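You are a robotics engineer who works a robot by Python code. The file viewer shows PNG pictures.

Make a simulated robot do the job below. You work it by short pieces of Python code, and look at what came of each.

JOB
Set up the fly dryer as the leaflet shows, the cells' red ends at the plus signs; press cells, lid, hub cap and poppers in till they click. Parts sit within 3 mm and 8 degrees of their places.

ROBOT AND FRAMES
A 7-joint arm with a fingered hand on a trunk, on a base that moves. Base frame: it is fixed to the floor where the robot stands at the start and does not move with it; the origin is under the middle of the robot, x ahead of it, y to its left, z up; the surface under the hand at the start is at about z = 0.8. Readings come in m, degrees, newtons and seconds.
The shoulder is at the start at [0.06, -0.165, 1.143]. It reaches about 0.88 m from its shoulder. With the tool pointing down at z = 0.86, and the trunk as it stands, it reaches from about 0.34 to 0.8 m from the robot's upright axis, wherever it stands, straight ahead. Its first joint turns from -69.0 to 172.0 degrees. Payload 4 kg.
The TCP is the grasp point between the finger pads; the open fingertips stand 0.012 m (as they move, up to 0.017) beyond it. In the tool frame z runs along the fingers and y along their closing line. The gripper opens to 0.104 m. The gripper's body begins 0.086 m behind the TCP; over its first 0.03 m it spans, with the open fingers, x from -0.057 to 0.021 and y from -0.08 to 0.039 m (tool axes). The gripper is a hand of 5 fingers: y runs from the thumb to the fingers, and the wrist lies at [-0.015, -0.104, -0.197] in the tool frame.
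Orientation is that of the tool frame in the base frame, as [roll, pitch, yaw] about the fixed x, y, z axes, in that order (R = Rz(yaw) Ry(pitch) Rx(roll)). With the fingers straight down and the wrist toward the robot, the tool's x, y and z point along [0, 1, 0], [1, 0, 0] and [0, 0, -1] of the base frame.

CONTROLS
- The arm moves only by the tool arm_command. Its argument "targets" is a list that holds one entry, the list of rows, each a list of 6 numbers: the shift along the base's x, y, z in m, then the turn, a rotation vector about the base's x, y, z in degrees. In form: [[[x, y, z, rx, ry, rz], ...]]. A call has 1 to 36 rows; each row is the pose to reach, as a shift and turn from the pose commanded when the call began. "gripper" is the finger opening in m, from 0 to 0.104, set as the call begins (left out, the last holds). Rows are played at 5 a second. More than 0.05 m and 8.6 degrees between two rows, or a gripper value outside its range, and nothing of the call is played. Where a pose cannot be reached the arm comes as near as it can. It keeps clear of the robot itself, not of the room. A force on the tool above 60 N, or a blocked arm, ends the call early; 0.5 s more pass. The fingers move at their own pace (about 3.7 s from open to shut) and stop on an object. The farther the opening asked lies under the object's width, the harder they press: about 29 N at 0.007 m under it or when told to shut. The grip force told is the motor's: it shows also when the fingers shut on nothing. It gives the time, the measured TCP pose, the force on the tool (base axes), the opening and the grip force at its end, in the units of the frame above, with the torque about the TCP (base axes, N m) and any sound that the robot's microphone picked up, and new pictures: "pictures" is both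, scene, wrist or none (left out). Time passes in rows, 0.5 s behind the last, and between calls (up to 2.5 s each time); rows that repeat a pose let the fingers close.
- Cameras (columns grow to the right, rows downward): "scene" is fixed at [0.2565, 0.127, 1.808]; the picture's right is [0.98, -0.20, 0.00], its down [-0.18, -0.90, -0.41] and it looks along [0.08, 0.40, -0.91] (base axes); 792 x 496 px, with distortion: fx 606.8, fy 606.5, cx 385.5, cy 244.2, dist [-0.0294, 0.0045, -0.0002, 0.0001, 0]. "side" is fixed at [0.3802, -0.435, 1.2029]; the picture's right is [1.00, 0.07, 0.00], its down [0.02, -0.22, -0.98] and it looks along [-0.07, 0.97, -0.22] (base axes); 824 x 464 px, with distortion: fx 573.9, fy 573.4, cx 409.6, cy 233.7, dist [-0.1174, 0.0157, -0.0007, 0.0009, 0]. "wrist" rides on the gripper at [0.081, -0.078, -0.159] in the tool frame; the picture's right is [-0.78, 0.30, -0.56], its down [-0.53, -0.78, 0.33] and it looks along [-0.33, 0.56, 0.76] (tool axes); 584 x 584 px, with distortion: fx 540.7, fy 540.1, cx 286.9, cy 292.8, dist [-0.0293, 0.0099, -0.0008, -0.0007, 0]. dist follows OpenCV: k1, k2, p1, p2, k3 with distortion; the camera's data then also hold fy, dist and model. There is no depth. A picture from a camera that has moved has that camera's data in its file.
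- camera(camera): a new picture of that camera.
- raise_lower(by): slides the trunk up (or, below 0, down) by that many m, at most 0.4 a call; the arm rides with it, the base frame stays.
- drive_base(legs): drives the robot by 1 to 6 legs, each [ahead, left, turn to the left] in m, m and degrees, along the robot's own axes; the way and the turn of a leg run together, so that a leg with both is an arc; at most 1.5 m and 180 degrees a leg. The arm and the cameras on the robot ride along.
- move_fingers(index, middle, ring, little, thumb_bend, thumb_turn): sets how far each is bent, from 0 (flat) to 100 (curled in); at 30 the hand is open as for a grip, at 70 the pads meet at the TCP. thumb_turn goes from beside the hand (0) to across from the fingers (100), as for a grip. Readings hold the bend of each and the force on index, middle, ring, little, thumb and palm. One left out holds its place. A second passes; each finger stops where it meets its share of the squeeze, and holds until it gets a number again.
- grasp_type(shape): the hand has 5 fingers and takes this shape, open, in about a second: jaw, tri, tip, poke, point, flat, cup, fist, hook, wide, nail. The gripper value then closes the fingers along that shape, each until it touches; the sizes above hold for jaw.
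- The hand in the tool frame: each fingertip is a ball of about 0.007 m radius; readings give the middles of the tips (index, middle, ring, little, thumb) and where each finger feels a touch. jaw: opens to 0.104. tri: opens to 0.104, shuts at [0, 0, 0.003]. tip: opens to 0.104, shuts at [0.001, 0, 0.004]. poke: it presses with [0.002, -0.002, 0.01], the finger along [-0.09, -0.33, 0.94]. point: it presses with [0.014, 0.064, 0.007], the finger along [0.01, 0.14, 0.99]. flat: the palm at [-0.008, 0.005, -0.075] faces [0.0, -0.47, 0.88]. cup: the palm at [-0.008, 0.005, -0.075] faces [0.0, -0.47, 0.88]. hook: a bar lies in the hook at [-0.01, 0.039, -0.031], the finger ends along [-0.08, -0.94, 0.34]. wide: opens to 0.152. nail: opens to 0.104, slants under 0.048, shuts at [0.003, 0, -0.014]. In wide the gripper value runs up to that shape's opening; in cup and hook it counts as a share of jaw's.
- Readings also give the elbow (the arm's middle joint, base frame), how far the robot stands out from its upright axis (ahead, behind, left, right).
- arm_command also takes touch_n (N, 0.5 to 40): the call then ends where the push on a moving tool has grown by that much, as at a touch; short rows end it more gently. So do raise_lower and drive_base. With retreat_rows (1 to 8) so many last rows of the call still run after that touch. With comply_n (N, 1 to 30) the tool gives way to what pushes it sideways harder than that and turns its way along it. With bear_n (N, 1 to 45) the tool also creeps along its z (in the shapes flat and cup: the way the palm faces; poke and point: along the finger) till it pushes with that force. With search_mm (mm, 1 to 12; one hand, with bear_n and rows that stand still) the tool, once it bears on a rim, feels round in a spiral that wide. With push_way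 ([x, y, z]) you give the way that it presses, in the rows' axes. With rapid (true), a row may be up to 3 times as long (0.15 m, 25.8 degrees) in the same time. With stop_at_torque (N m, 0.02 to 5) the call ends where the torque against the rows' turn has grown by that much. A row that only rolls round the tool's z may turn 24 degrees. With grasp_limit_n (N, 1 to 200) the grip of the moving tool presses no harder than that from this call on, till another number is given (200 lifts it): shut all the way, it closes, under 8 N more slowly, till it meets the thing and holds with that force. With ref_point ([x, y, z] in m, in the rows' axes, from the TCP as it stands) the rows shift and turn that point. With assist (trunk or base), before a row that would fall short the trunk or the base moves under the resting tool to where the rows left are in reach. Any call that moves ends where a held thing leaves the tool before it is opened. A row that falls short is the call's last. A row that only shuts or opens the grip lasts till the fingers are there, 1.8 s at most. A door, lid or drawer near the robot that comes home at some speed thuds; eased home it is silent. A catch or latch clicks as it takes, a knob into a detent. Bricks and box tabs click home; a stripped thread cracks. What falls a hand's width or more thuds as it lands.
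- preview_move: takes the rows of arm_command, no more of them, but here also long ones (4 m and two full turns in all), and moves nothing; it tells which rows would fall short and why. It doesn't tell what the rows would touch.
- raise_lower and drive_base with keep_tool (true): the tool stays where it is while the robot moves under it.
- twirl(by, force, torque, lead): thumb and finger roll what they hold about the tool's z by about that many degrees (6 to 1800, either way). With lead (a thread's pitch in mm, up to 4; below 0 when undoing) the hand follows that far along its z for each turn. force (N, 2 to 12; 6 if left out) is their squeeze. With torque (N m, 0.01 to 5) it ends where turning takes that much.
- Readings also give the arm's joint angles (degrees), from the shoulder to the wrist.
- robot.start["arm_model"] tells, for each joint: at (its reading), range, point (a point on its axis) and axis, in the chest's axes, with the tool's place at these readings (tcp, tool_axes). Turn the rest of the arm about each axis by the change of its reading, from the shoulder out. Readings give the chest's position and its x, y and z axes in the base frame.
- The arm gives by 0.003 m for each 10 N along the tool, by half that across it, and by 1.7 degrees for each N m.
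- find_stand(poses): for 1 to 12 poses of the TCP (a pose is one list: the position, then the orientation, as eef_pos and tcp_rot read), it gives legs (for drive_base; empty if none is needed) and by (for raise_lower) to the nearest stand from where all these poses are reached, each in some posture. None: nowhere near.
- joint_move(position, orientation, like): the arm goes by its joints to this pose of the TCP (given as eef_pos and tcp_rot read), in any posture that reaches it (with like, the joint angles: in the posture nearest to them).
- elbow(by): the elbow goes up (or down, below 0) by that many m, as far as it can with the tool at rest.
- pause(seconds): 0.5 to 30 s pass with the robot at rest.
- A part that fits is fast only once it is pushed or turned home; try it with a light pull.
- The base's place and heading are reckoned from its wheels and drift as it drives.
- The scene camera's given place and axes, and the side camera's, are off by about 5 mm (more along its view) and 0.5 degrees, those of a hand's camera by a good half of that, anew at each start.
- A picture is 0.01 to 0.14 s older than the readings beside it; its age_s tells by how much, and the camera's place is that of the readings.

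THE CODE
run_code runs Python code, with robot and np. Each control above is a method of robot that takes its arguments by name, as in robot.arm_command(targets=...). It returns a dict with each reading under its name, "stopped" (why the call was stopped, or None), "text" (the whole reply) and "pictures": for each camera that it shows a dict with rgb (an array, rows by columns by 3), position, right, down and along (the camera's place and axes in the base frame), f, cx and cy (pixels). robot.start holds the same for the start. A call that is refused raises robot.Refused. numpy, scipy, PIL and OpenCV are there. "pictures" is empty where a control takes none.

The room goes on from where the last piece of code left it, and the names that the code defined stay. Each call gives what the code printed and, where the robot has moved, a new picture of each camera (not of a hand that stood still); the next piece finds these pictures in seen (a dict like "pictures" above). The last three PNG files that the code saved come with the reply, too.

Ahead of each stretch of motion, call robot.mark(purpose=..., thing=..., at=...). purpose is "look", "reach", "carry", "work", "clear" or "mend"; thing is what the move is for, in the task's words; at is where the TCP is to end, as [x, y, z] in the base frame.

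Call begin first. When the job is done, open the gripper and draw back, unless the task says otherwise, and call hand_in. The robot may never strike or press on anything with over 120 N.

Request:
begin()

```text
The code runs in /workdir/runs/start0.
t: 0.0
eef_pos: [0.3774, 0.0648, 1.1898]
tcp_rot: [-180.0, -0.1, 89.9]
contact_force: [0.2, 0.4, 0.1]
torque: [0.02, 0.04, 0.01]
finger_gap: 0.1037
grasp_force: 0.1
shape: jaw
bend: [30.0, 30.0, 30.0, 30.0, 30.0, 97.0]
finger forces: [0.0, 0.0, 0.0, 0.0, 0.1, 0.1]
fingertips: [[0.0064, 0.0578, 0.0029], [-0.0114, 0.0595, 0.004], [-0.0276, 0.0591, 0.0001], [-0.0433, 0.0573, -0.0186], [0.0002, -0.059, 0.0018]]
joint angles: [120.8, 18.4, -71.1, 115.2, 91.7, -107.7, 96.1]
elbow: [0.3397, -0.2537, 1.3162]
trunk travel left (down, up): [-0.638, 0.272]
robot x, y, heading: [-0.0004, -0.0014, 0.0]
stands out: [0.453, 0.24, 0.24, 0.322]
chest position: [0.0021, -0.0019, 1.143]
chest axes: [[1.0, 0.0, -0.0022], [0.0, 1.0, 0.0013], [0.0022, -0.0013, 1.0]]
at 0 s; pictures: scene, wrist, side
```

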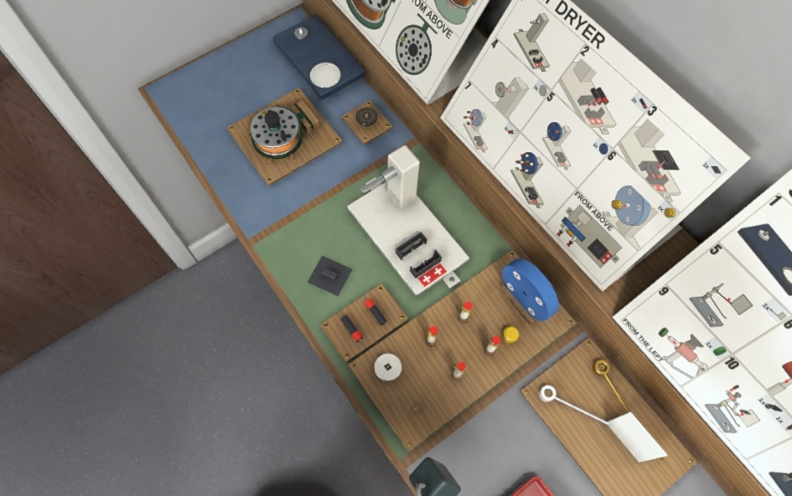

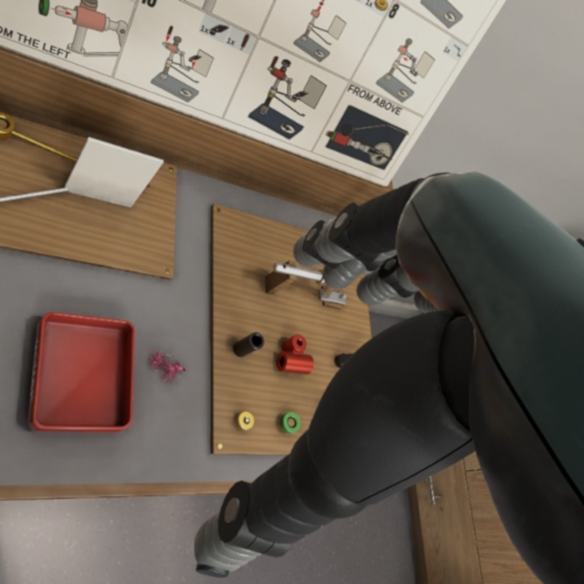

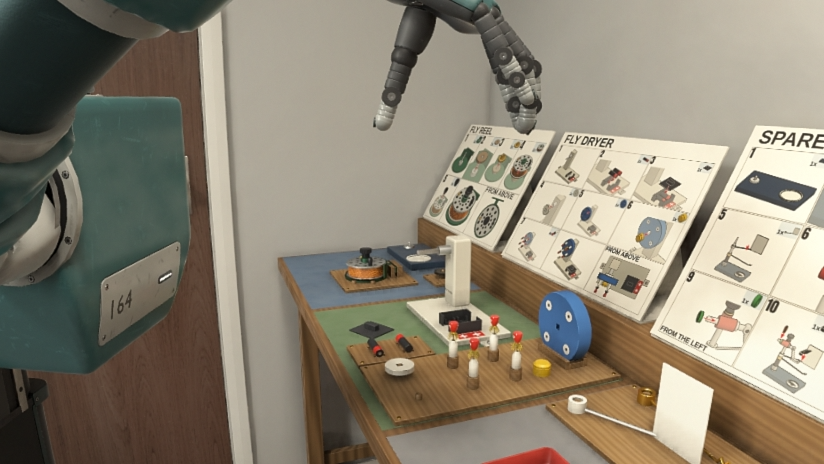

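```python
from PIL import Image
import cv2
print(robot.start.keys())
print(robot.start['arm_model'])
P=robot.start['pictures']
for k,v in P.items():
    print(k,{a:b for a,b in v.items() if a!='rgb'})
def crop(img,box,s,name):
    im=Image.fromarray(img).crop(box); im=im.resize((int(im.width*s),int(im.height*s)),Image.BICUBIC); im.save(name)
crop(P['scene']['rgb'],(430,0,760,300),4,'a.png')
crop(P['side']['rgb'],(490,120,740,330),5,'b.png')
crop(P['scene']['rgb'],(290,130,590,460),4,'c.png')
```

```text
dict_keys(['stopped', 'text', 't', 'eef_pos', 'tcp_rot', 'contact_force', 'torque', 'finger_gap', 'grasp_force', 'shape', 'bend', 'finger forces', 'fingertips', 'joint angles', 'elbow', 'trunk travel left (down, up)', 'robot x, y, heading', 'stands out', 'chest position', 'chest axes', 'pictures', 'arm_model'])
{'at': [120.78, 18.38, -71.14, 115.18, 91.71, -107.72, 96.1], 'range': [[-66.0, 170.0], [-23.0, 147.0], [-147.0, 147.0], [2.0, 144.0], [-164.0, 164.0], [-115.0, 115.0], [-172.0, 172.0]], 'point': [[0.0575, -0.0935, 0.0002], [0.0575, -0.1635, 0.0002], [0.1406, -0.1956, 0.05], [0.3361, -0.2526, 0.1747], [0.3245, -0.1536, 0.2057], [0.2668, 0.0525, 0.2451], [0.3001, 0.0525, 0.2013]], 'axis': [[0.0, -1.0, 0.0013], [0.5136, -0.0011, -0.858], [0.8142, -0.3147, 0.4878], [-0.5735, -0.3057, 0.76], [-0.265, 0.9471, 0.181], [0.792, 0.1067, 0.6012], [0.6046, 0.0001, -0.7965]], 'slides': [False, False, False, False, False, False, False], 'tcp': [0.372, 0.0675, 0.0482], 'tool_axes': [[-0.0004, 1.0, -0.0002], [1.0, 0.0004, 0.0035], [0.0035, -0.0002, -1.0]]}
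scene {'position': array([0.2565, 0.127 , 1.808 ]), 'right': array([ 0.9807, -0.1955,  0.    ]), 'down': array([-0.1787, -0.8967, -0.405 ]), 'along': array([ 0.0792,  0.3972, -0.9143]), 'f': 606.8, 'cx': 385.5, 'cy': 244.2, 'fy': 606.5, 'dist': array([-0.0294,  0.0045, -0.0002,  0.0001,  0.    ]), 'model': 'radial', 'age_s': 0.123}
wrist {'position': array([0.2979, 0.1467, 1.3504]), 'right': array([ 0.2979, -0.7768,  0.5548]), 'down': array([-0.7765, -0.5353, -0.3324]), 'along': array([ 0.5553, -0.3318, -0.7626]), 'f': 540.7, 'cx': 286.9, 'cy': 292.8, 'fy': 540.1, 'dist': array([-0.0293,  0.0099, -0.0008, -0.0007,  0.    ]), 'model': 'radial', 'age_s': 0.11}
side {'position': array([ 0.3802, -0.435 ,  1.2029]), 'right': array([0.9972, 0.0745, 0.    ]), 'down': array([ 0.0163, -0.218 , -0.9758]), 'along': array([-0.0727,  0.9731, -0.2186]), 'f': 573.9, 'cx': 409.6, 'cy': 233.7, 'fy': 573.4, 'dist': array([-0.1174,  0.0157, -0.0007,  0.0009,  0.    ]), 'model': 'radial', 'age_s': 0.116}
at 0 s; pictures: a.png, b.png, c.png
```

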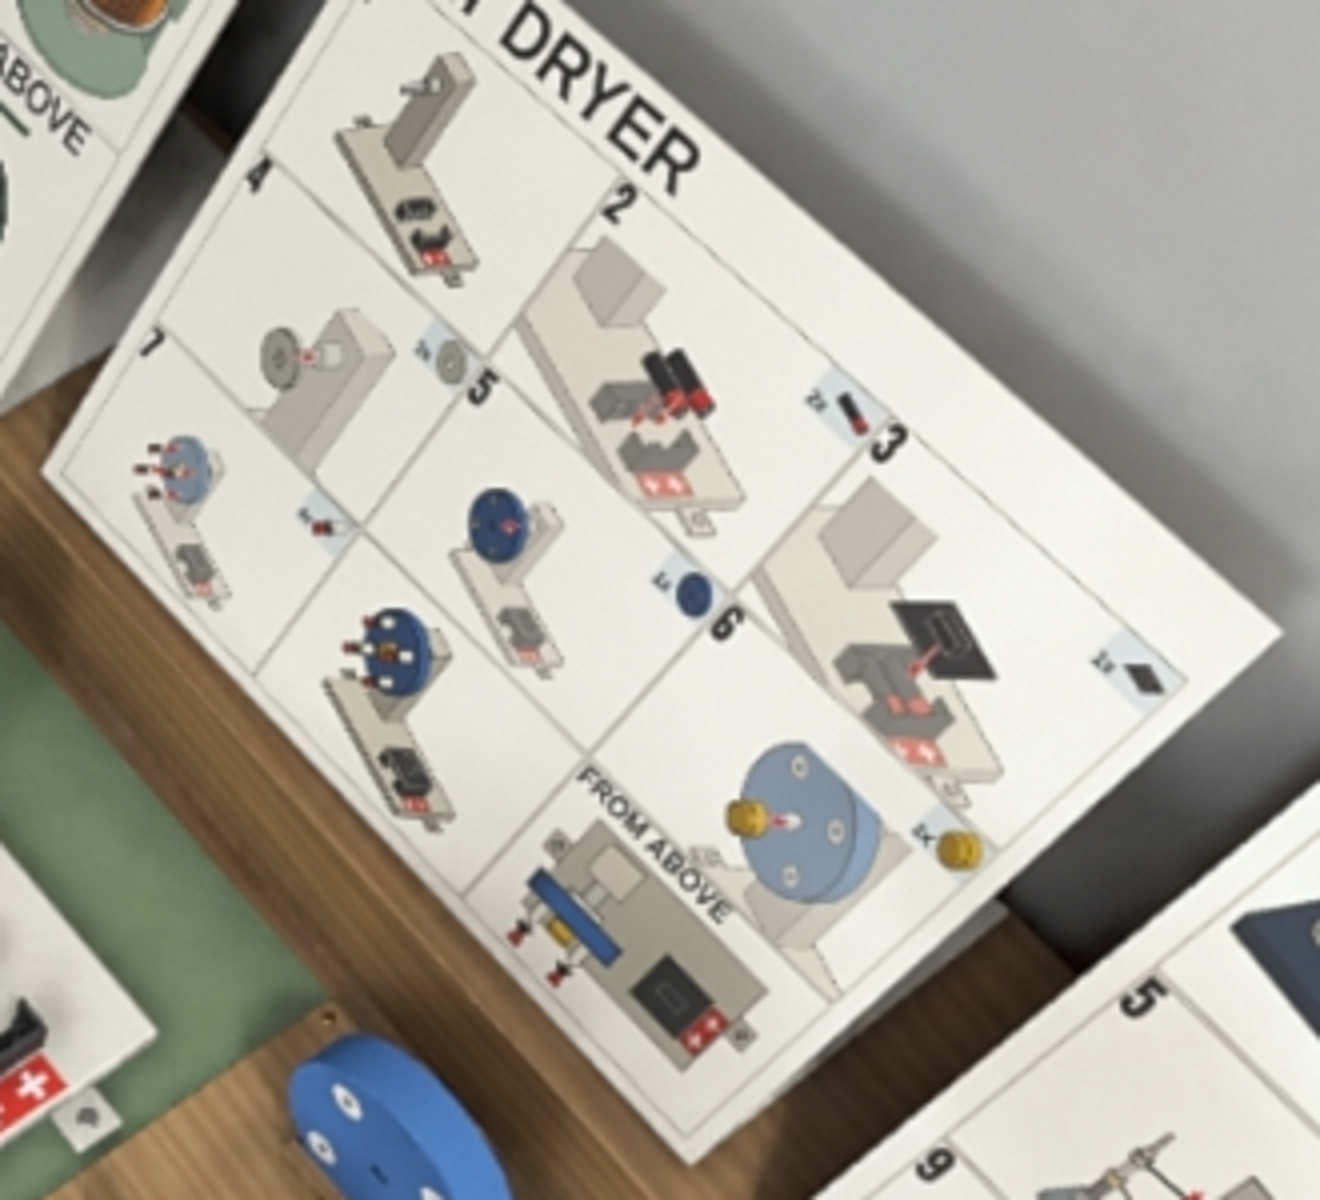

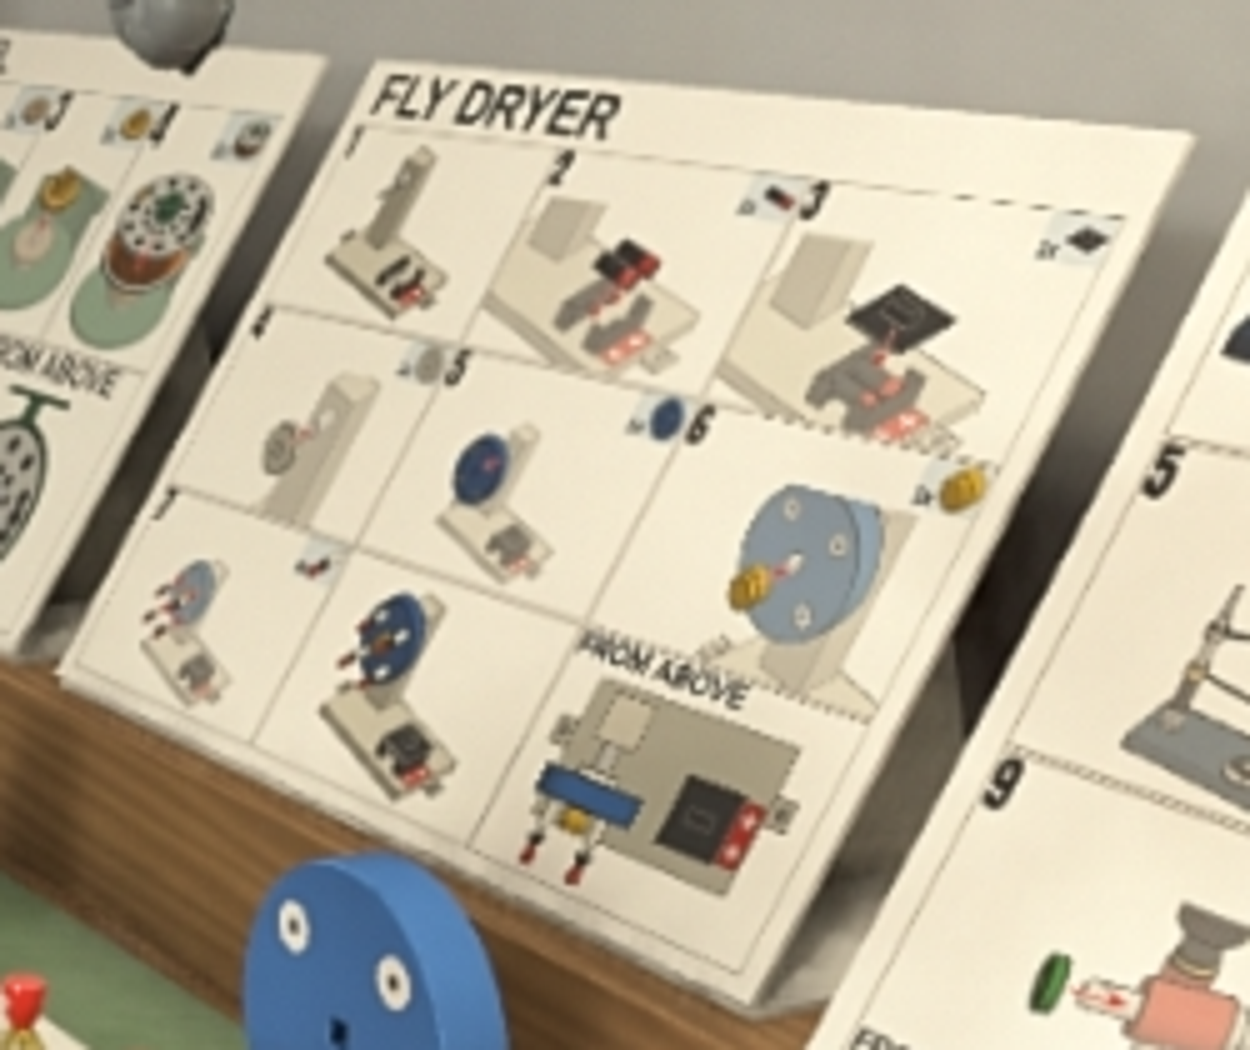

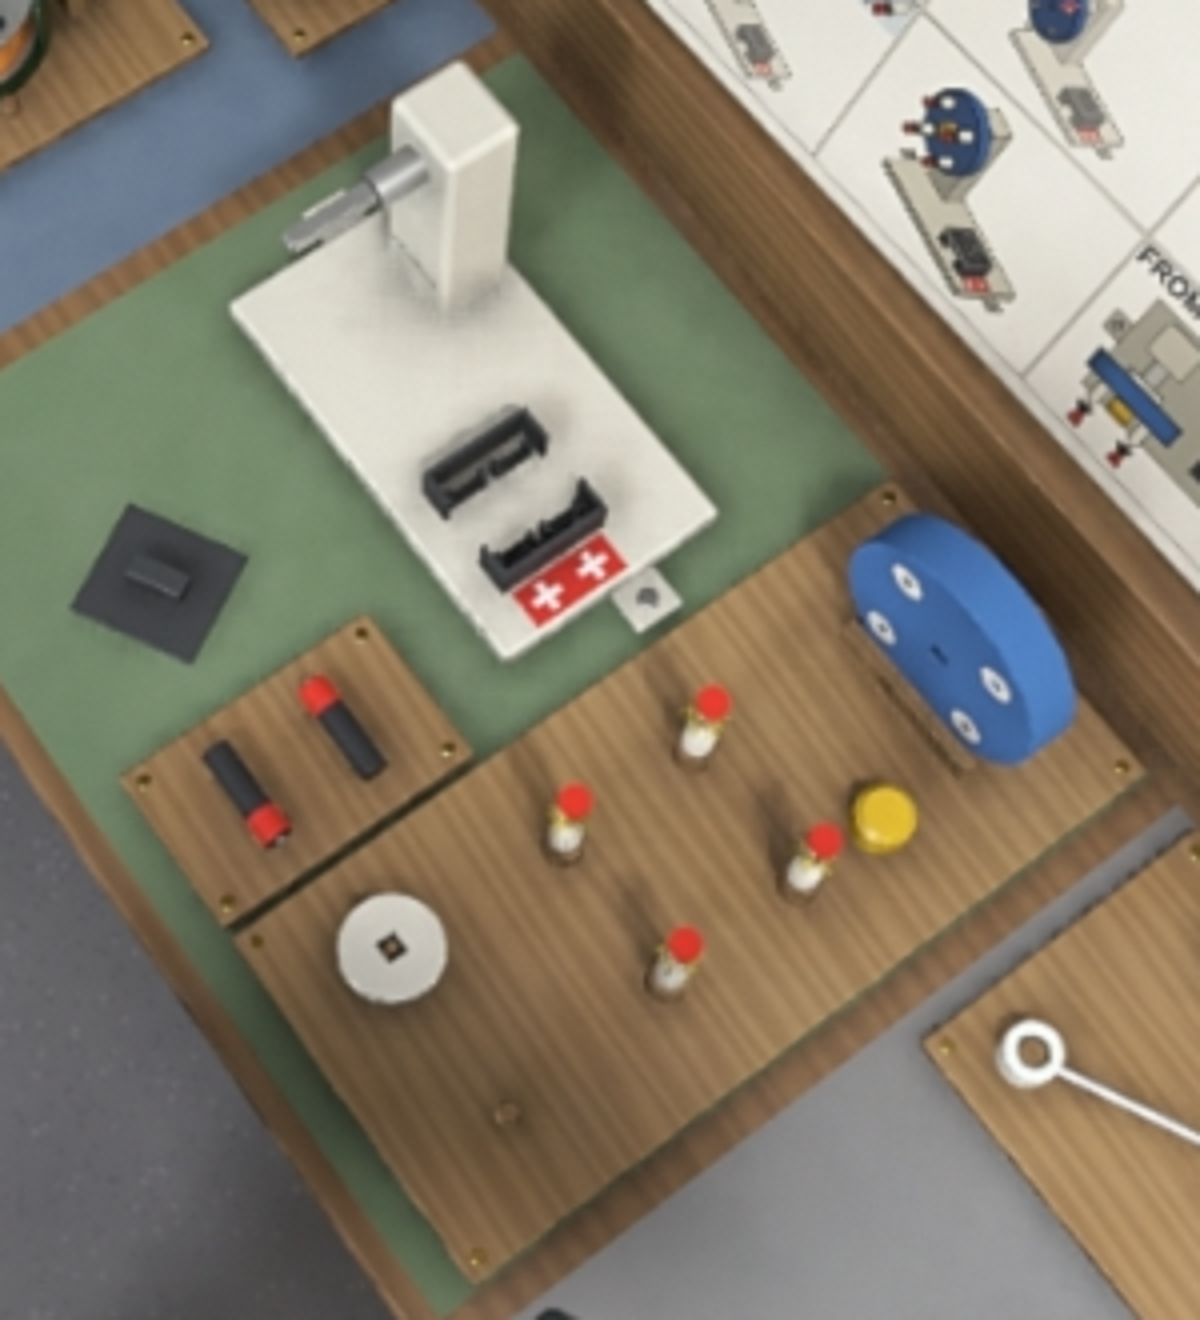

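```python
import time
def avg(cam,n=8):
    acc=None
    for i in range(n):
        r=robot.camera(camera=cam); p=r['pictures'][cam]
        acc=p['rgb'].astype(float) if acc is None else acc+p['rgb']
    p=dict(p); p['rgb']=np.clip(acc/n+0.5,0,255).astype(np.uint8); return p
def K(p): return np.array([[p['f'],0,p['cx']],[0,p.get('fy',p['f']),p['cy']],[0,0,1.]])
def Rc(p): return np.array([p['right'],p['down'],p['along']])
def ray(p,uv):
    x=cv2.undistortPoints(np.array(uv,float).reshape(1,1,2),K(p),np.array(p['dist'],float)).ravel()
    d=Rc(p).T@np.array([x[0],x[1],1.]); return np.array(p['position'],float),d/np.linalg.norm(d)
def proj(p,X):
    X=np.atleast_2d(np.array(X,float)); c=(X-np.array(p['position']))@Rc(p).T
    uv,_=cv2.projectPoints(c,np.zeros(3),np.zeros(3),K(p),np.array(p['dist'],float)); return uv.reshape(-1,2)
def onz(p,uv,z):
    o,d=ray(p,uv); return o+d*(z-o[2])/d[2]
def tri(*obs):
    A=np.zeros((3,3));b=np.zeros(3);rs=[]
    for p,uv in obs:
        o,d=ray(p,uv); M=np.eye(3)-np.outer(d,d);A+=M;b+=M@o;rs.append((o,M))
    X=np.linalg.solve(A,b); return X,[round(float(np.linalg.norm(M@(X-o)))*1000,1) for o,M in rs]
from PIL import ImageDraw
def zoom(p,box,s,name,pts=None,grid=10,gamma=1.0,lines=None):
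    img=p['rgb'] if isinstance(p,dict) else p
    if gamma!=1.0: img=(255*(img/255.)**gamma).astype(np.uint8)
    box=[int(b) for b in box]
    im=Image.fromarray(img).crop(box); im=im.resize((int(im.width*s),int(im.height*s)),Image.BICUBIC)
    d=ImageDraw.Draw(im)
    f=lambda u,v:((u-box[0]+0.5)*s,(v-box[1]+0.5)*s)
    if grid:
        for u in range((box[0]//grid+1)*grid,box[2],grid):
            x=f(u,0)[0]; d.line([(x,0),(x,8)],fill=(255,255,0)); d.text((x+2,8),str(u),fill=(255,255,0))
            for v in range((box[1]//grid+1)*grid,box[3],grid):
                x,y=f(u,v); d.point([(x,y),(x+1,y),(x,y+1),(x-1,y),(x,y-1)],fill=(0,255,255))
        for v in range((box[1]//grid+1)*grid,box[3],grid):
            y=f(0,v)[1]; d.line([(0,y),(8,y)],fill=(255,255,0)); d.text((10,y-5),str(v),fill=(255,255,0))
    if pts is not None:
        for u,v in pts:
            x,y=f(u,v); d.ellipse([x-2,y-2,x+2,y+2],outline=(255,0,255))
    if lines is not None:
        for L in lines:
            d.line([f(u,v) for u,v in L],fill=(0,255,0))
    im.save(name)
t0=time.time()
r=robot.camera(camera='scene'); print(r['text'])
S0=avg('scene');D0=avg('side');W0=avg('wrist',4)
print(time.time()-t0)
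zoom(D0,(335,225,475,345),9,'a.png')
zoom(D0,(425,280,625,420),7,'b.png')
zoom(S0,(340,135,480,305),8,'c.png')
```

```text
taken
9.244876146316528
at 0 s; pictures: a.png, b.png, c.png
```

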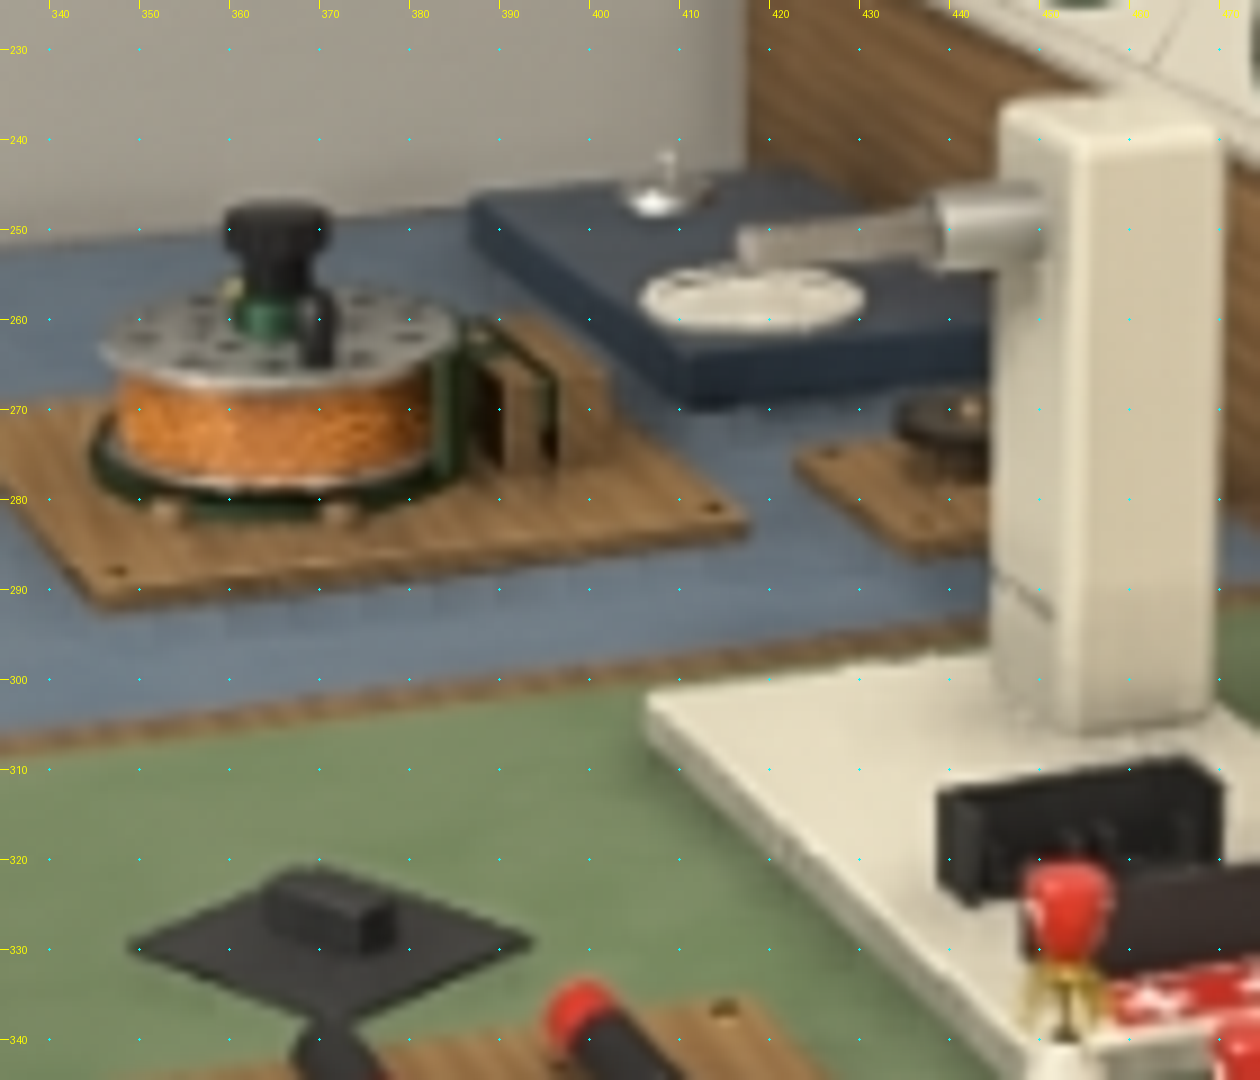

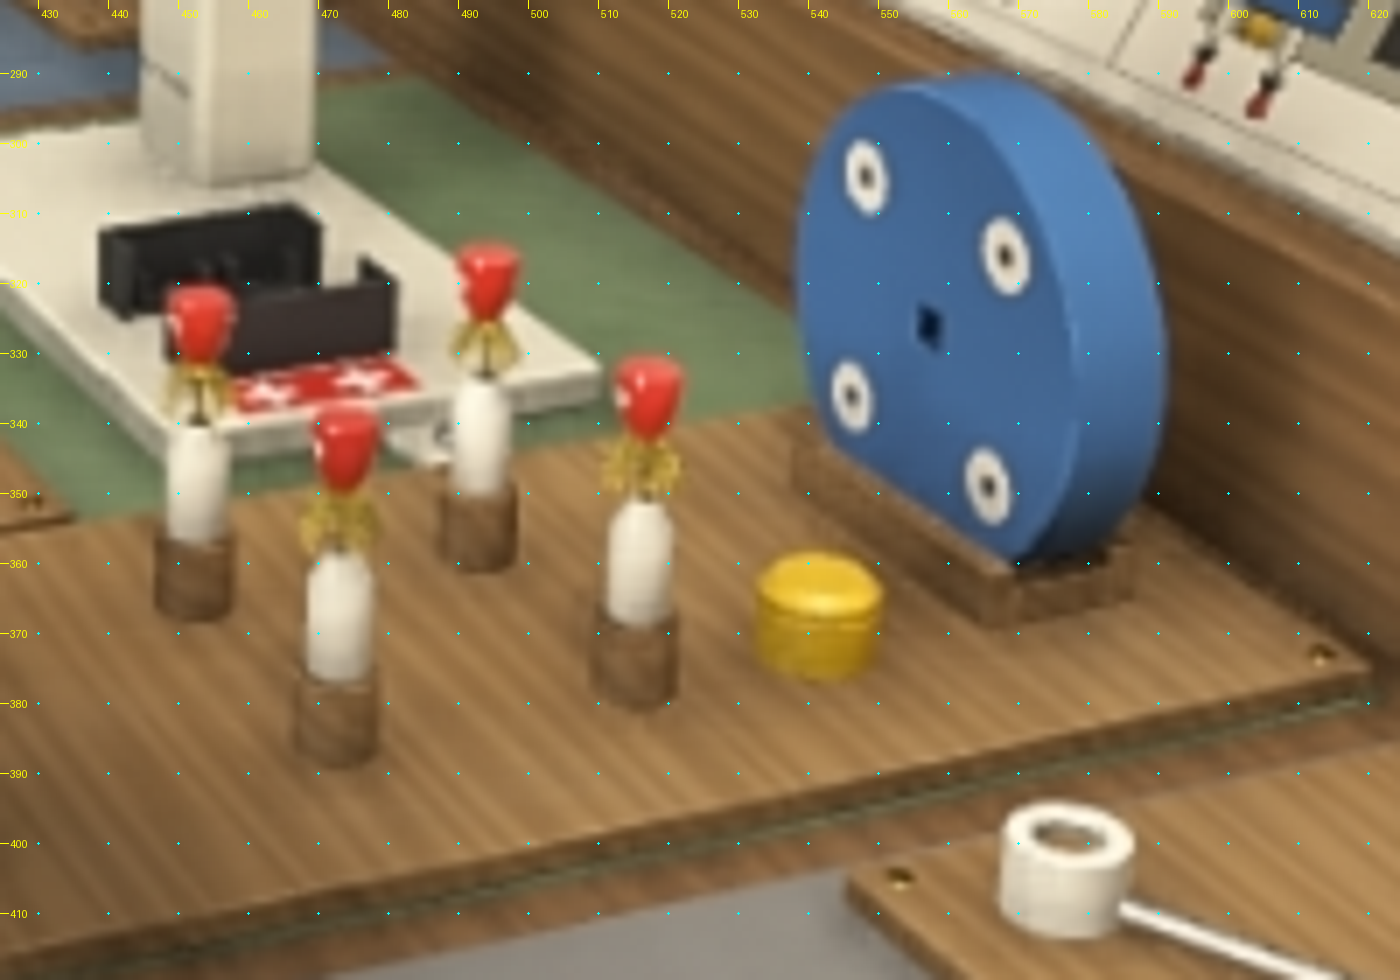

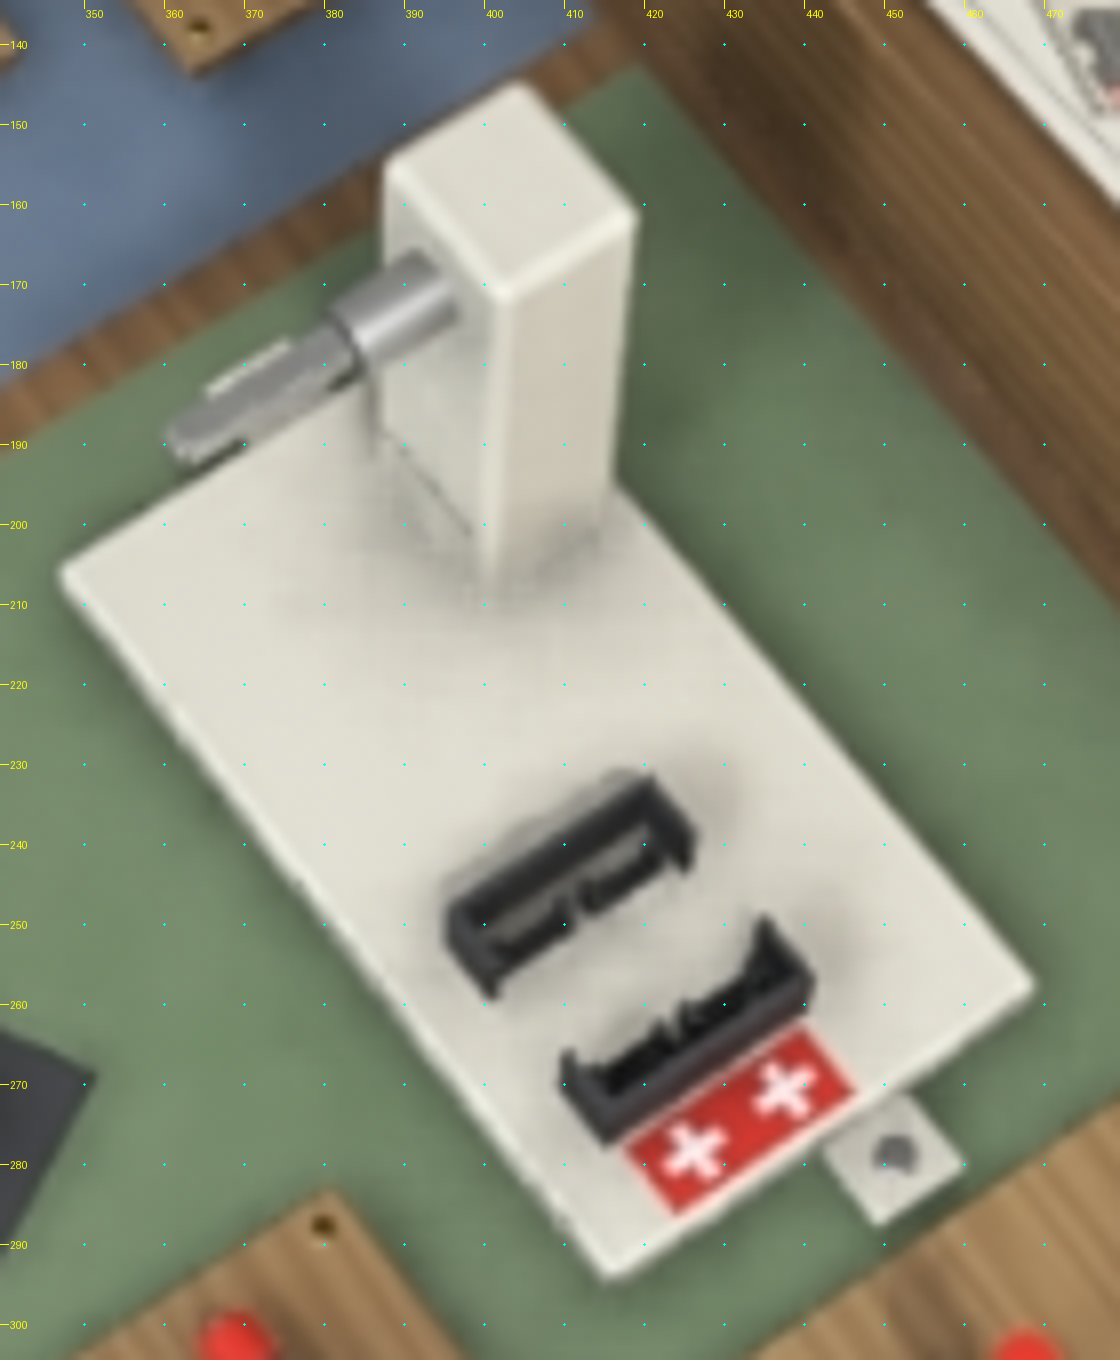

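```python
zoom(D0,(340,310,460,430),10,'a.png')
zoom(S0,(300,250,420,390),9,'b.png')
zoom(S0,(415,245,585,390),8,'c.png')
```

```text
at 0 s; pictures: a.png, b.png, c.png
```

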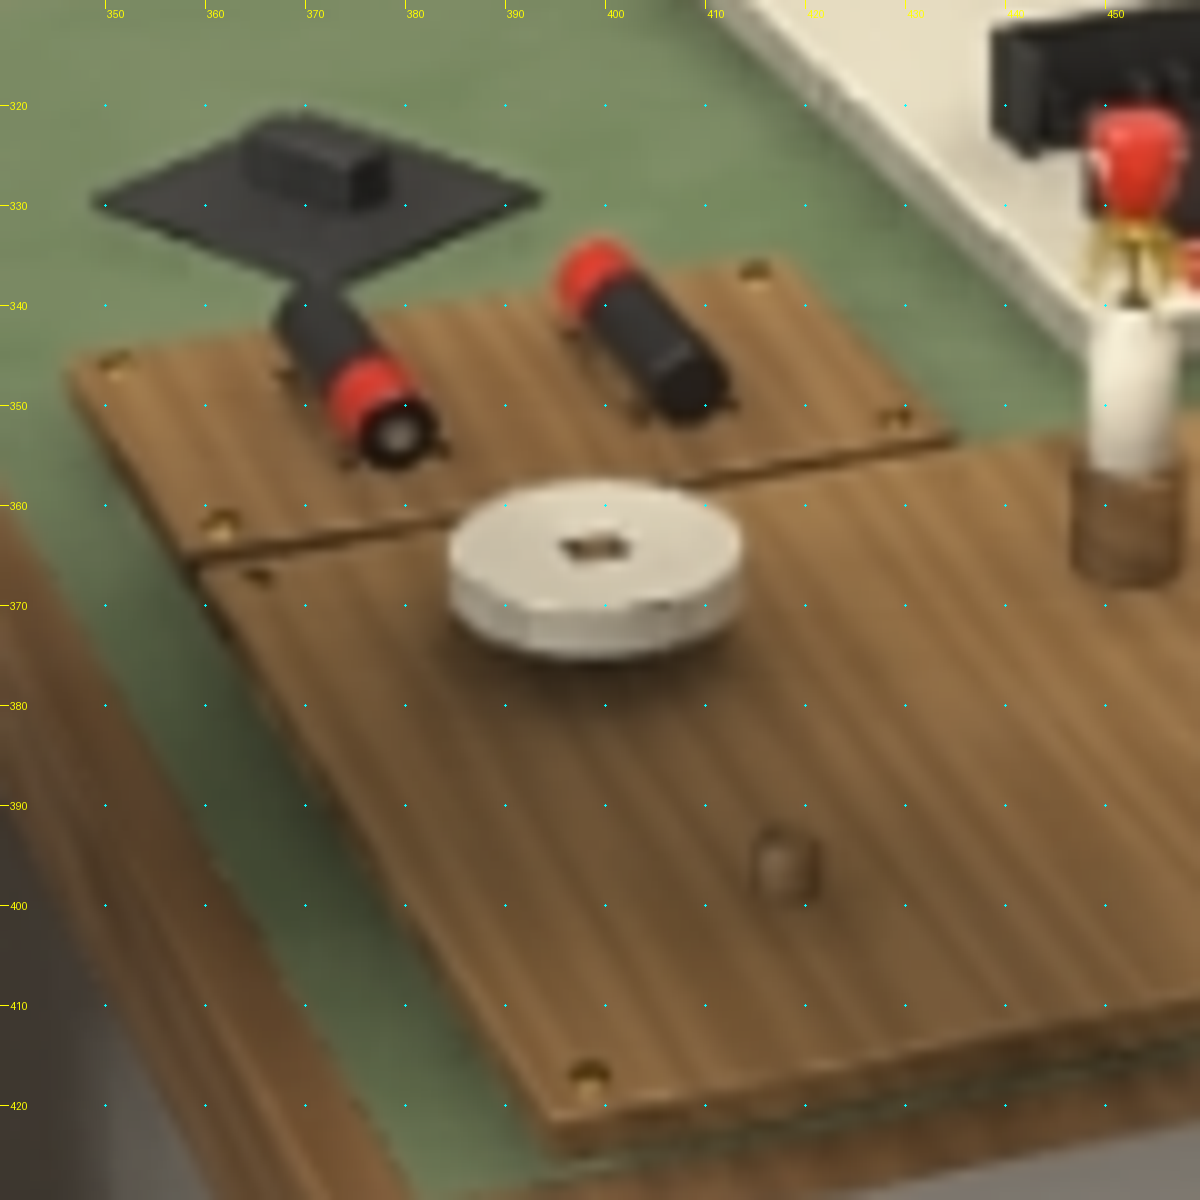

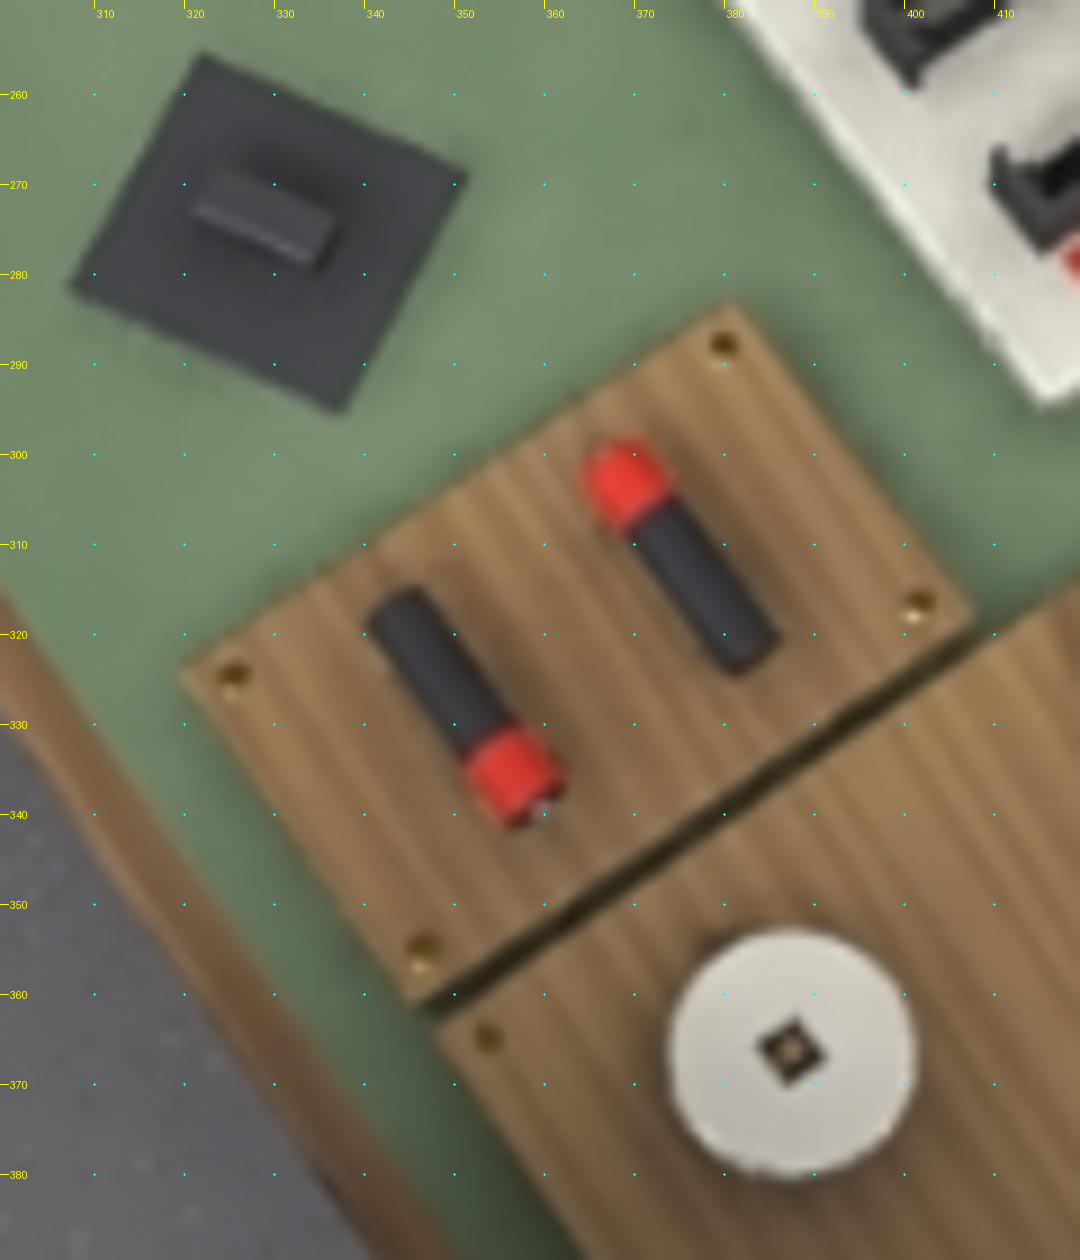

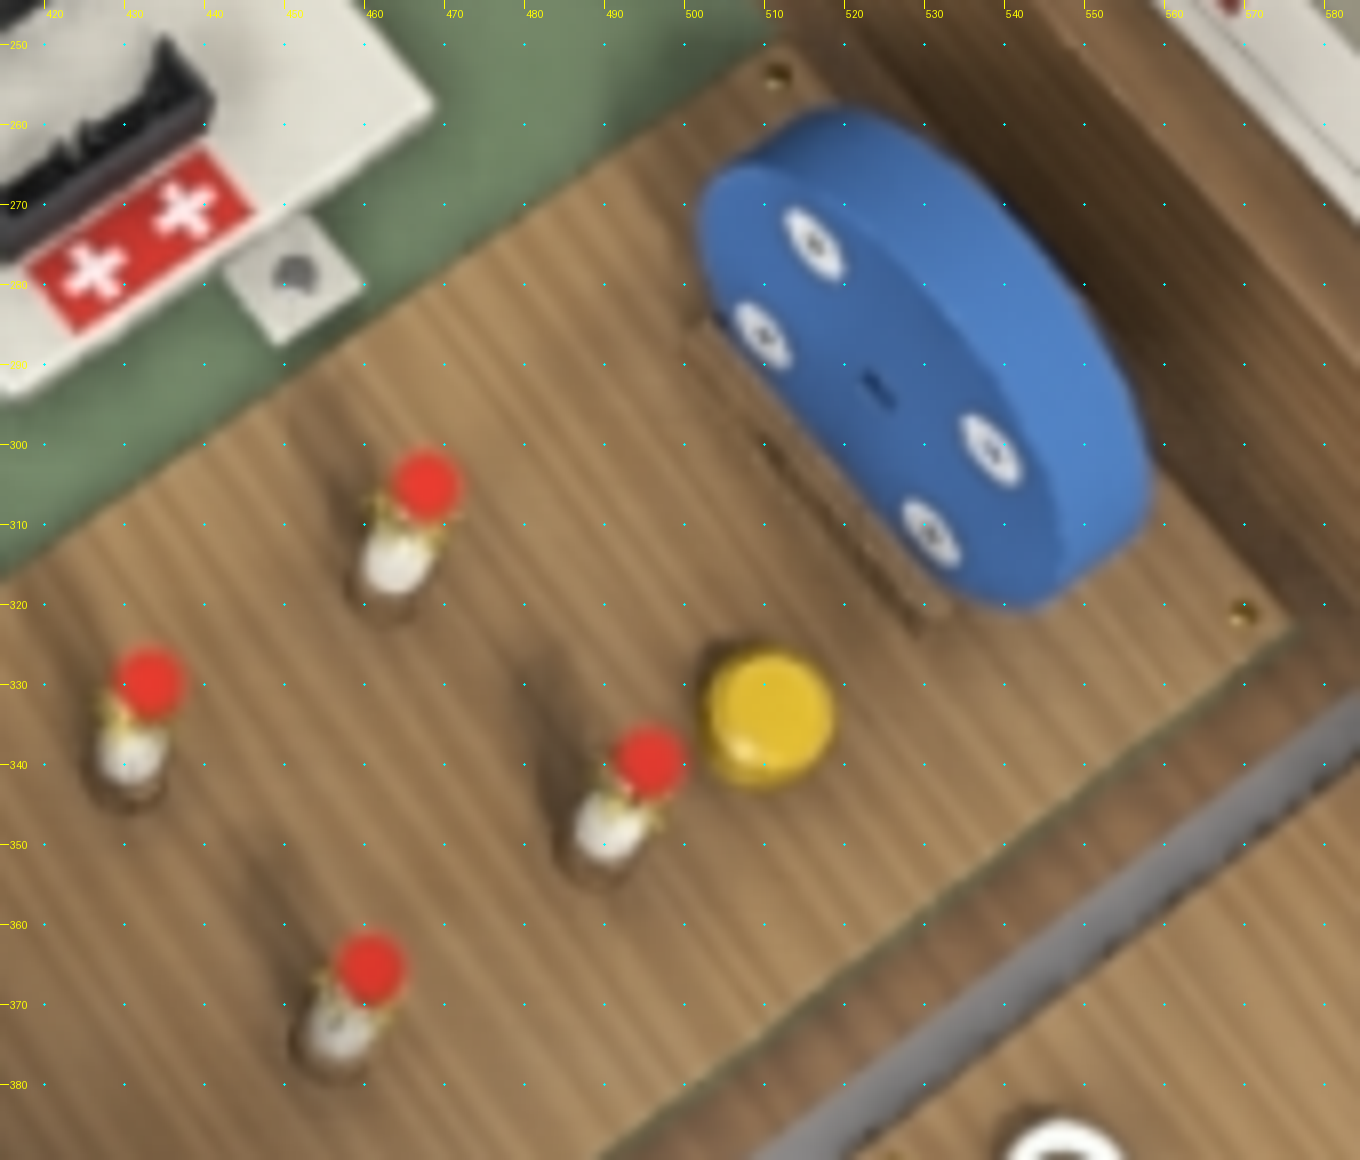

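```python
np.set_printoptions(precision=4,suppress=True,linewidth=160)
pts={ # scene, side
's1':((325.5,324.8),(351,345.8)),'s2':((379.8,288.2),(415,336.6)),'s3':((401.6,317),(429,351.2)),'s4':((346.4,355.3),(361.3,361.8)),
'b1':((353.7,365),(365,367.2)),'b3':((569.7,321.4),(613.3,373.2)),'b2':((409,444.3),(398.4,417.4)),
'washer':((387.4,366.4),(399,364.2)),
'lidL':((306.8,281.4),(348.3,329.6)),'lidN':((337.4,295.8),(371.5,338.5)),'lidR':((351.8,269),(394.2,329.2)),
'plus1':((426.2,278.2),(463.3,335.3)),'plus2':((437.5,270.5),(476.3,333.6)),
'baseFL':((346.8,206),(406.2,301.8)),'baseBR':((469,257.6),(510.2,332.3)),
'shaft':((361.5,190),(417,252)),'postN':((402,171),(454.5,240.5)),'postR':((419,161.3),(470.3,239)),'postL':((387.5,155.5),(445.6,236.5)),
'p1':((433.2,329.8),(453.2,321.6)),'p2':((467.8,305.2),(494.3,315.6)),'p3':((460.8,365.4),(474,339.3)),'p4':((495.8,339.5),(517.3,332)),
'cap':((511,333.6),(541.6,362.3)),
'w1':((516.3,274.9),(548.2,304.7)),'w2':((538.4,300.7),(568.2,316)),'w3':((509.8,286.3),(546.2,336.1)),'w4':((530.8,311.1),(565.6,348.9)),'wc':((524.2,293.2),(557.2,326.4)),
'peg':((416.3,407.8),(418,394)),'ring':((547.5,393),(577,398.7)),
}
X0={}
for k,(a,b) in pts.items():
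    X0[k],e=tri((S0,a),(D0,b)); print(k,X0[k],e)
def ang(a,b): d=X0[b]-X0[a]; return np.degrees(np.arctan2(d[1],d[0])),np.linalg.norm(d)
for a,b in [('s1','s2'),('s4','s3'),('b2','b3'),('b2','b1'),('w2','w1'),('w4','w3'),('w3','w1'),('lidN','lidL'),('lidN','lidR'),('plus1','plus2'),('p1','p2'),('p3','p1')]: print(a,b,ang(a,b))
```

```text
s1 [0.2162 0.4318 0.8169] [2.4, 2.4]
s2 [0.3188 0.478  0.8172] [2.4, 2.4]
s3 [0.3452 0.4199 0.8171] [2.5, 2.5]
s4 [0.2422 0.3736 0.8165] [2.6, 2.6]
b1 [0.251  0.3552 0.8166] [2.4, 2.4]
b3 [0.6231 0.3559 0.8166] [2.1, 2.1]
b2 [0.3144 0.2152 0.8161] [2.9, 2.9]
washer [0.3042 0.3388 0.8314] [2.4, 2.4]
lidL [0.1961 0.5181 0.8099] [2.4, 2.4]
lidN [0.2438 0.4812 0.81  ] [1.8, 1.8]
lidR [0.2779 0.5255 0.8103] [2.8, 2.8]
plus1 [0.401  0.4786 0.8216] [2.4, 2.4]
plus2 [0.4236 0.4889 0.8211] [2.3, 2.3]
baseFL [0.2901 0.6453 0.8206] [2.6, 2.6]
baseBR [0.4834 0.5023 0.8195] [1.7, 1.7]
shaft [0.3144 0.6109 0.9326] [1.7, 1.7]
postN [0.3843 0.621  0.9536] [1.9, 1.9]
postR [0.4148 0.6331 0.9543] [1.4, 1.4]
postL [0.367  0.6548 0.9533] [2.0, 2.0]
p1 [0.3829 0.3686 0.889 ] [2.3, 2.3]
p2 [0.4457 0.3968 0.8893] [2.2, 2.2]
p3 [0.4116 0.3059 0.8881] [2.3, 2.3]
p4 [0.4744 0.3342 0.8888] [2.0, 2.0]
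cap [0.5144 0.3511 0.8347] [2.1, 2.1]
w1 [0.5328 0.4285 0.8975] [1.7, 1.7]
w2 [0.5549 0.3795 0.8975] [1.7, 1.7]
w3 [0.5325 0.4284 0.8443] [2.0, 2.0]
w4 [0.5545 0.3793 0.8444] [1.8, 1.8]
wc [0.5444 0.4039 0.871 ] [1.6, 1.6]
peg [0.3367 0.2667 0.8226] [2.5, 2.5]
ring [0.5453 0.246  0.8329] [2.2, 2.2]
s1 s2 (np.float64(24.246126437253594), np.float64(0.11251637449086895))
s4 s3 (np.float64(24.224426557201248), np.float64(0.11291646726096279))
b2 b3 (np.float64(24.50348292637355), np.float64(0.33929901990177375))
b2 b1 (np.float64(114.35501251802995), np.float64(0.15373140504081007))
w2 w1 (np.float64(114.29580015013731), np.float64(0.05371823355480548))
w4 w3 (np.float64(114.14262989005158), np.float64(0.053808806861793075))
w3 w1 (np.float64(16.30349551513331), np.float64(0.05317895396842372))
lidN lidL (np.float64(142.3120434232706), np.float64(0.060359592296337694))
lidN lidR (np.float64(52.44802678101757), np.float64(0.05591678208339118))
plus1 plus2 (np.float64(24.59467221685816), np.float64(0.024782081064046526))
p1 p2 (np.float64(24.217893996520857), np.float64(0.06889925536016235))
p3 p1 (np.float64(114.65341771612275), np.float64(0.06898608276588812))
at 0 s; pictures: none, as the robot has not moved
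```

```python
from scipy.spatial.transform import Rotation as Rot
from scipy.optimize import least_squares
TH=np.radians(24.3)
def Bm(th): return np.array([[np.cos(th),-np.sin(th),0],[np.sin(th),np.cos(th),0],[0,0,1]])
B=Bm(TH)
for k in X0: print(k,B.T@X0[k])
print('edge',B.T@onz(S0,(139,89),0.808),B.T@onz(S0,(400,468),0.808),B.T@onz(D0,(278,258),0.808),B.T@onz(D0,(381,463),0.808))
print('leaflet',[B.T@tri((S0,a),(D0,b))[0] for a,b in [((602.5,290.5),(640,321)),((750,158),(729,146)),((440.5,118),(501.5,255))]])
print('cells',[B.T@onz(S0,a,0.824) for a in [(343.3,317),(359.3,339.5),(367,300),(383.7,322.5)]])
AM=robot.start['arm_model']
q0=np.array(AM['at']);PT=np.array(AM['point']);AX=np.array(AM['axis']);AX/=np.linalg.norm(AX,axis=1)[:,None];RG=np.array(AM['range'])
T0R=np.array(AM['tool_axes']).T;T0p=np.array(AM['tcp'])
def rodr(a,t):
    Kx=np.array([[0,-a[2],a[1]],[a[2],0,-a[0]],[-a[1],a[0],0]]);return np.eye(3)+np.sin(t)*Kx+(1-np.cos(t))*Kx@Kx
def fk(q):
    R=np.eye(3);t=np.zeros(3);ps=[];axs=[]
    for i in range(7):
        ps.append(R@PT[i]+t);axs.append(R@AX[i])
        Ri=rodr(AX[i],np.radians(q[i]-q0[i])); t=t+R@(PT[i]-Ri@PT[i]); R=R@Ri
    return R@T0p+t,R@T0R,np.array(ps),np.array(axs)
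p,R,ps,axs=fk(np.zeros(7));print(p,R,ps,axs,sep='\n')
print((PT-T0p)@T0R, AX@T0R)
zoom(D0,(340,0,580,150),5,'a.png',grid=20)
zoom(W0,(0,0,584,584),2,'b.png',grid=50,gamma=0.7)
zoom(D0,(0,200,460,464),3,'c.png',grid=50,gamma=0.7)
```

```text
s1 [0.3747 0.3046 0.8169]
s2 [0.4872 0.3044 0.8172]
s3 [0.4874 0.2406 0.8171]
s4 [0.3745 0.2408 0.8165]
b1 [0.3749 0.2205 0.8166]
b3 [0.7144 0.0679 0.8166]
b2 [0.3751 0.0667 0.8161]
washer [0.4167 0.1836 0.8314]
lidL [0.3919 0.3915 0.8099]
lidN [0.4202 0.3382 0.81  ]
lidR [0.4695 0.3646 0.8103]
plus1 [0.5625 0.2712 0.8216]
plus2 [0.5872 0.2713 0.8211]
baseFL [0.5299 0.4687 0.8206]
baseBR [0.6473 0.2589 0.8195]
shaft [0.5379 0.4274 0.9326]
postN [0.6058 0.4079 0.9536]
postR [0.6386 0.4063 0.9543]
postL [0.604  0.4458 0.9533]
p1 [0.5006 0.1784 0.889 ]
p2 [0.5695 0.1783 0.8893]
p3 [0.501  0.1094 0.8881]
p4 [0.5699 0.1094 0.8888]
cap [0.6133 0.1083 0.8347]
w1 [0.6619 0.1713 0.8975]
w2 [0.6619 0.1176 0.8975]
w3 [0.6616 0.1713 0.8443]
w4 [0.6615 0.1175 0.8444]
wc [0.6624 0.1441 0.871 ]
peg [0.4166 0.1045 0.8226]
ring [ 0.5983 -0.0002  0.8329]
edge [0.3354 0.9471 0.808 ] [0.3406 0.0477 0.808 ] [0.3405 0.9448 0.808 ] [ 0.3312 -0.0086  0.808 ]
leaflet [array([0.759 , 0.071 , 0.8922]), array([0.9074, 0.0732, 1.1493]), array([0.7516, 0.4855, 0.8927])]
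cells [array([0.4037, 0.2969, 0.824 ]), array([0.4036, 0.2492, 0.824 ]), array([0.4534, 0.2984, 0.824 ]), array([0.4535, 0.2495, 0.824 ])]
[ 0.0241 -0.1497 -0.8803]
[[ 0.      0.8    -0.5999]
 [ 1.     -0.0008 -0.0011]
 [-0.0014 -0.5999 -0.8   ]]
[[ 0.0575 -0.0935  0.0002]
 [ 0.0574 -0.1635  0.0003]
 [ 0.0577 -0.1636 -0.1017]
 [ 0.0781 -0.164  -0.3396]
 [ 0.0583 -0.1641 -0.4421]
 [ 0.0588 -0.1644 -0.6597]
 [ 0.059  -0.1645 -0.7148]]
[[ 0.     -1.      0.0013]
 [-1.      0.     -0.0022]
 [ 0.0022 -0.0013 -1.    ]
 [ 0.0001 -1.      0.0013]
 [ 0.0023 -0.0014 -1.    ]
 [-0.     -1.      0.0014]
 [ 0.0024 -0.0014 -1.    ]]
[[-0.1609 -0.3147  0.0469]
 [-0.2309 -0.3148  0.0469]
 [-0.263  -0.2315 -0.0026]
 [-0.3201 -0.0356 -0.1266]
 [-0.2211 -0.047  -0.1576]
 [-0.015  -0.1045 -0.1973]
 [-0.015  -0.0714 -0.1533]] [[-1.     -0.0004 -0.0011]
 [-0.0011  0.5106  0.8598]
 [-0.3151  0.8158 -0.4849]
 [-0.3056 -0.571  -0.762 ]
 [ 0.9472 -0.264  -0.1821]
 [ 0.1063  0.7941 -0.5984]
 [ 0.      0.6018  0.7986]]
at 0 s; pictures: a.png, b.png, c.png
```

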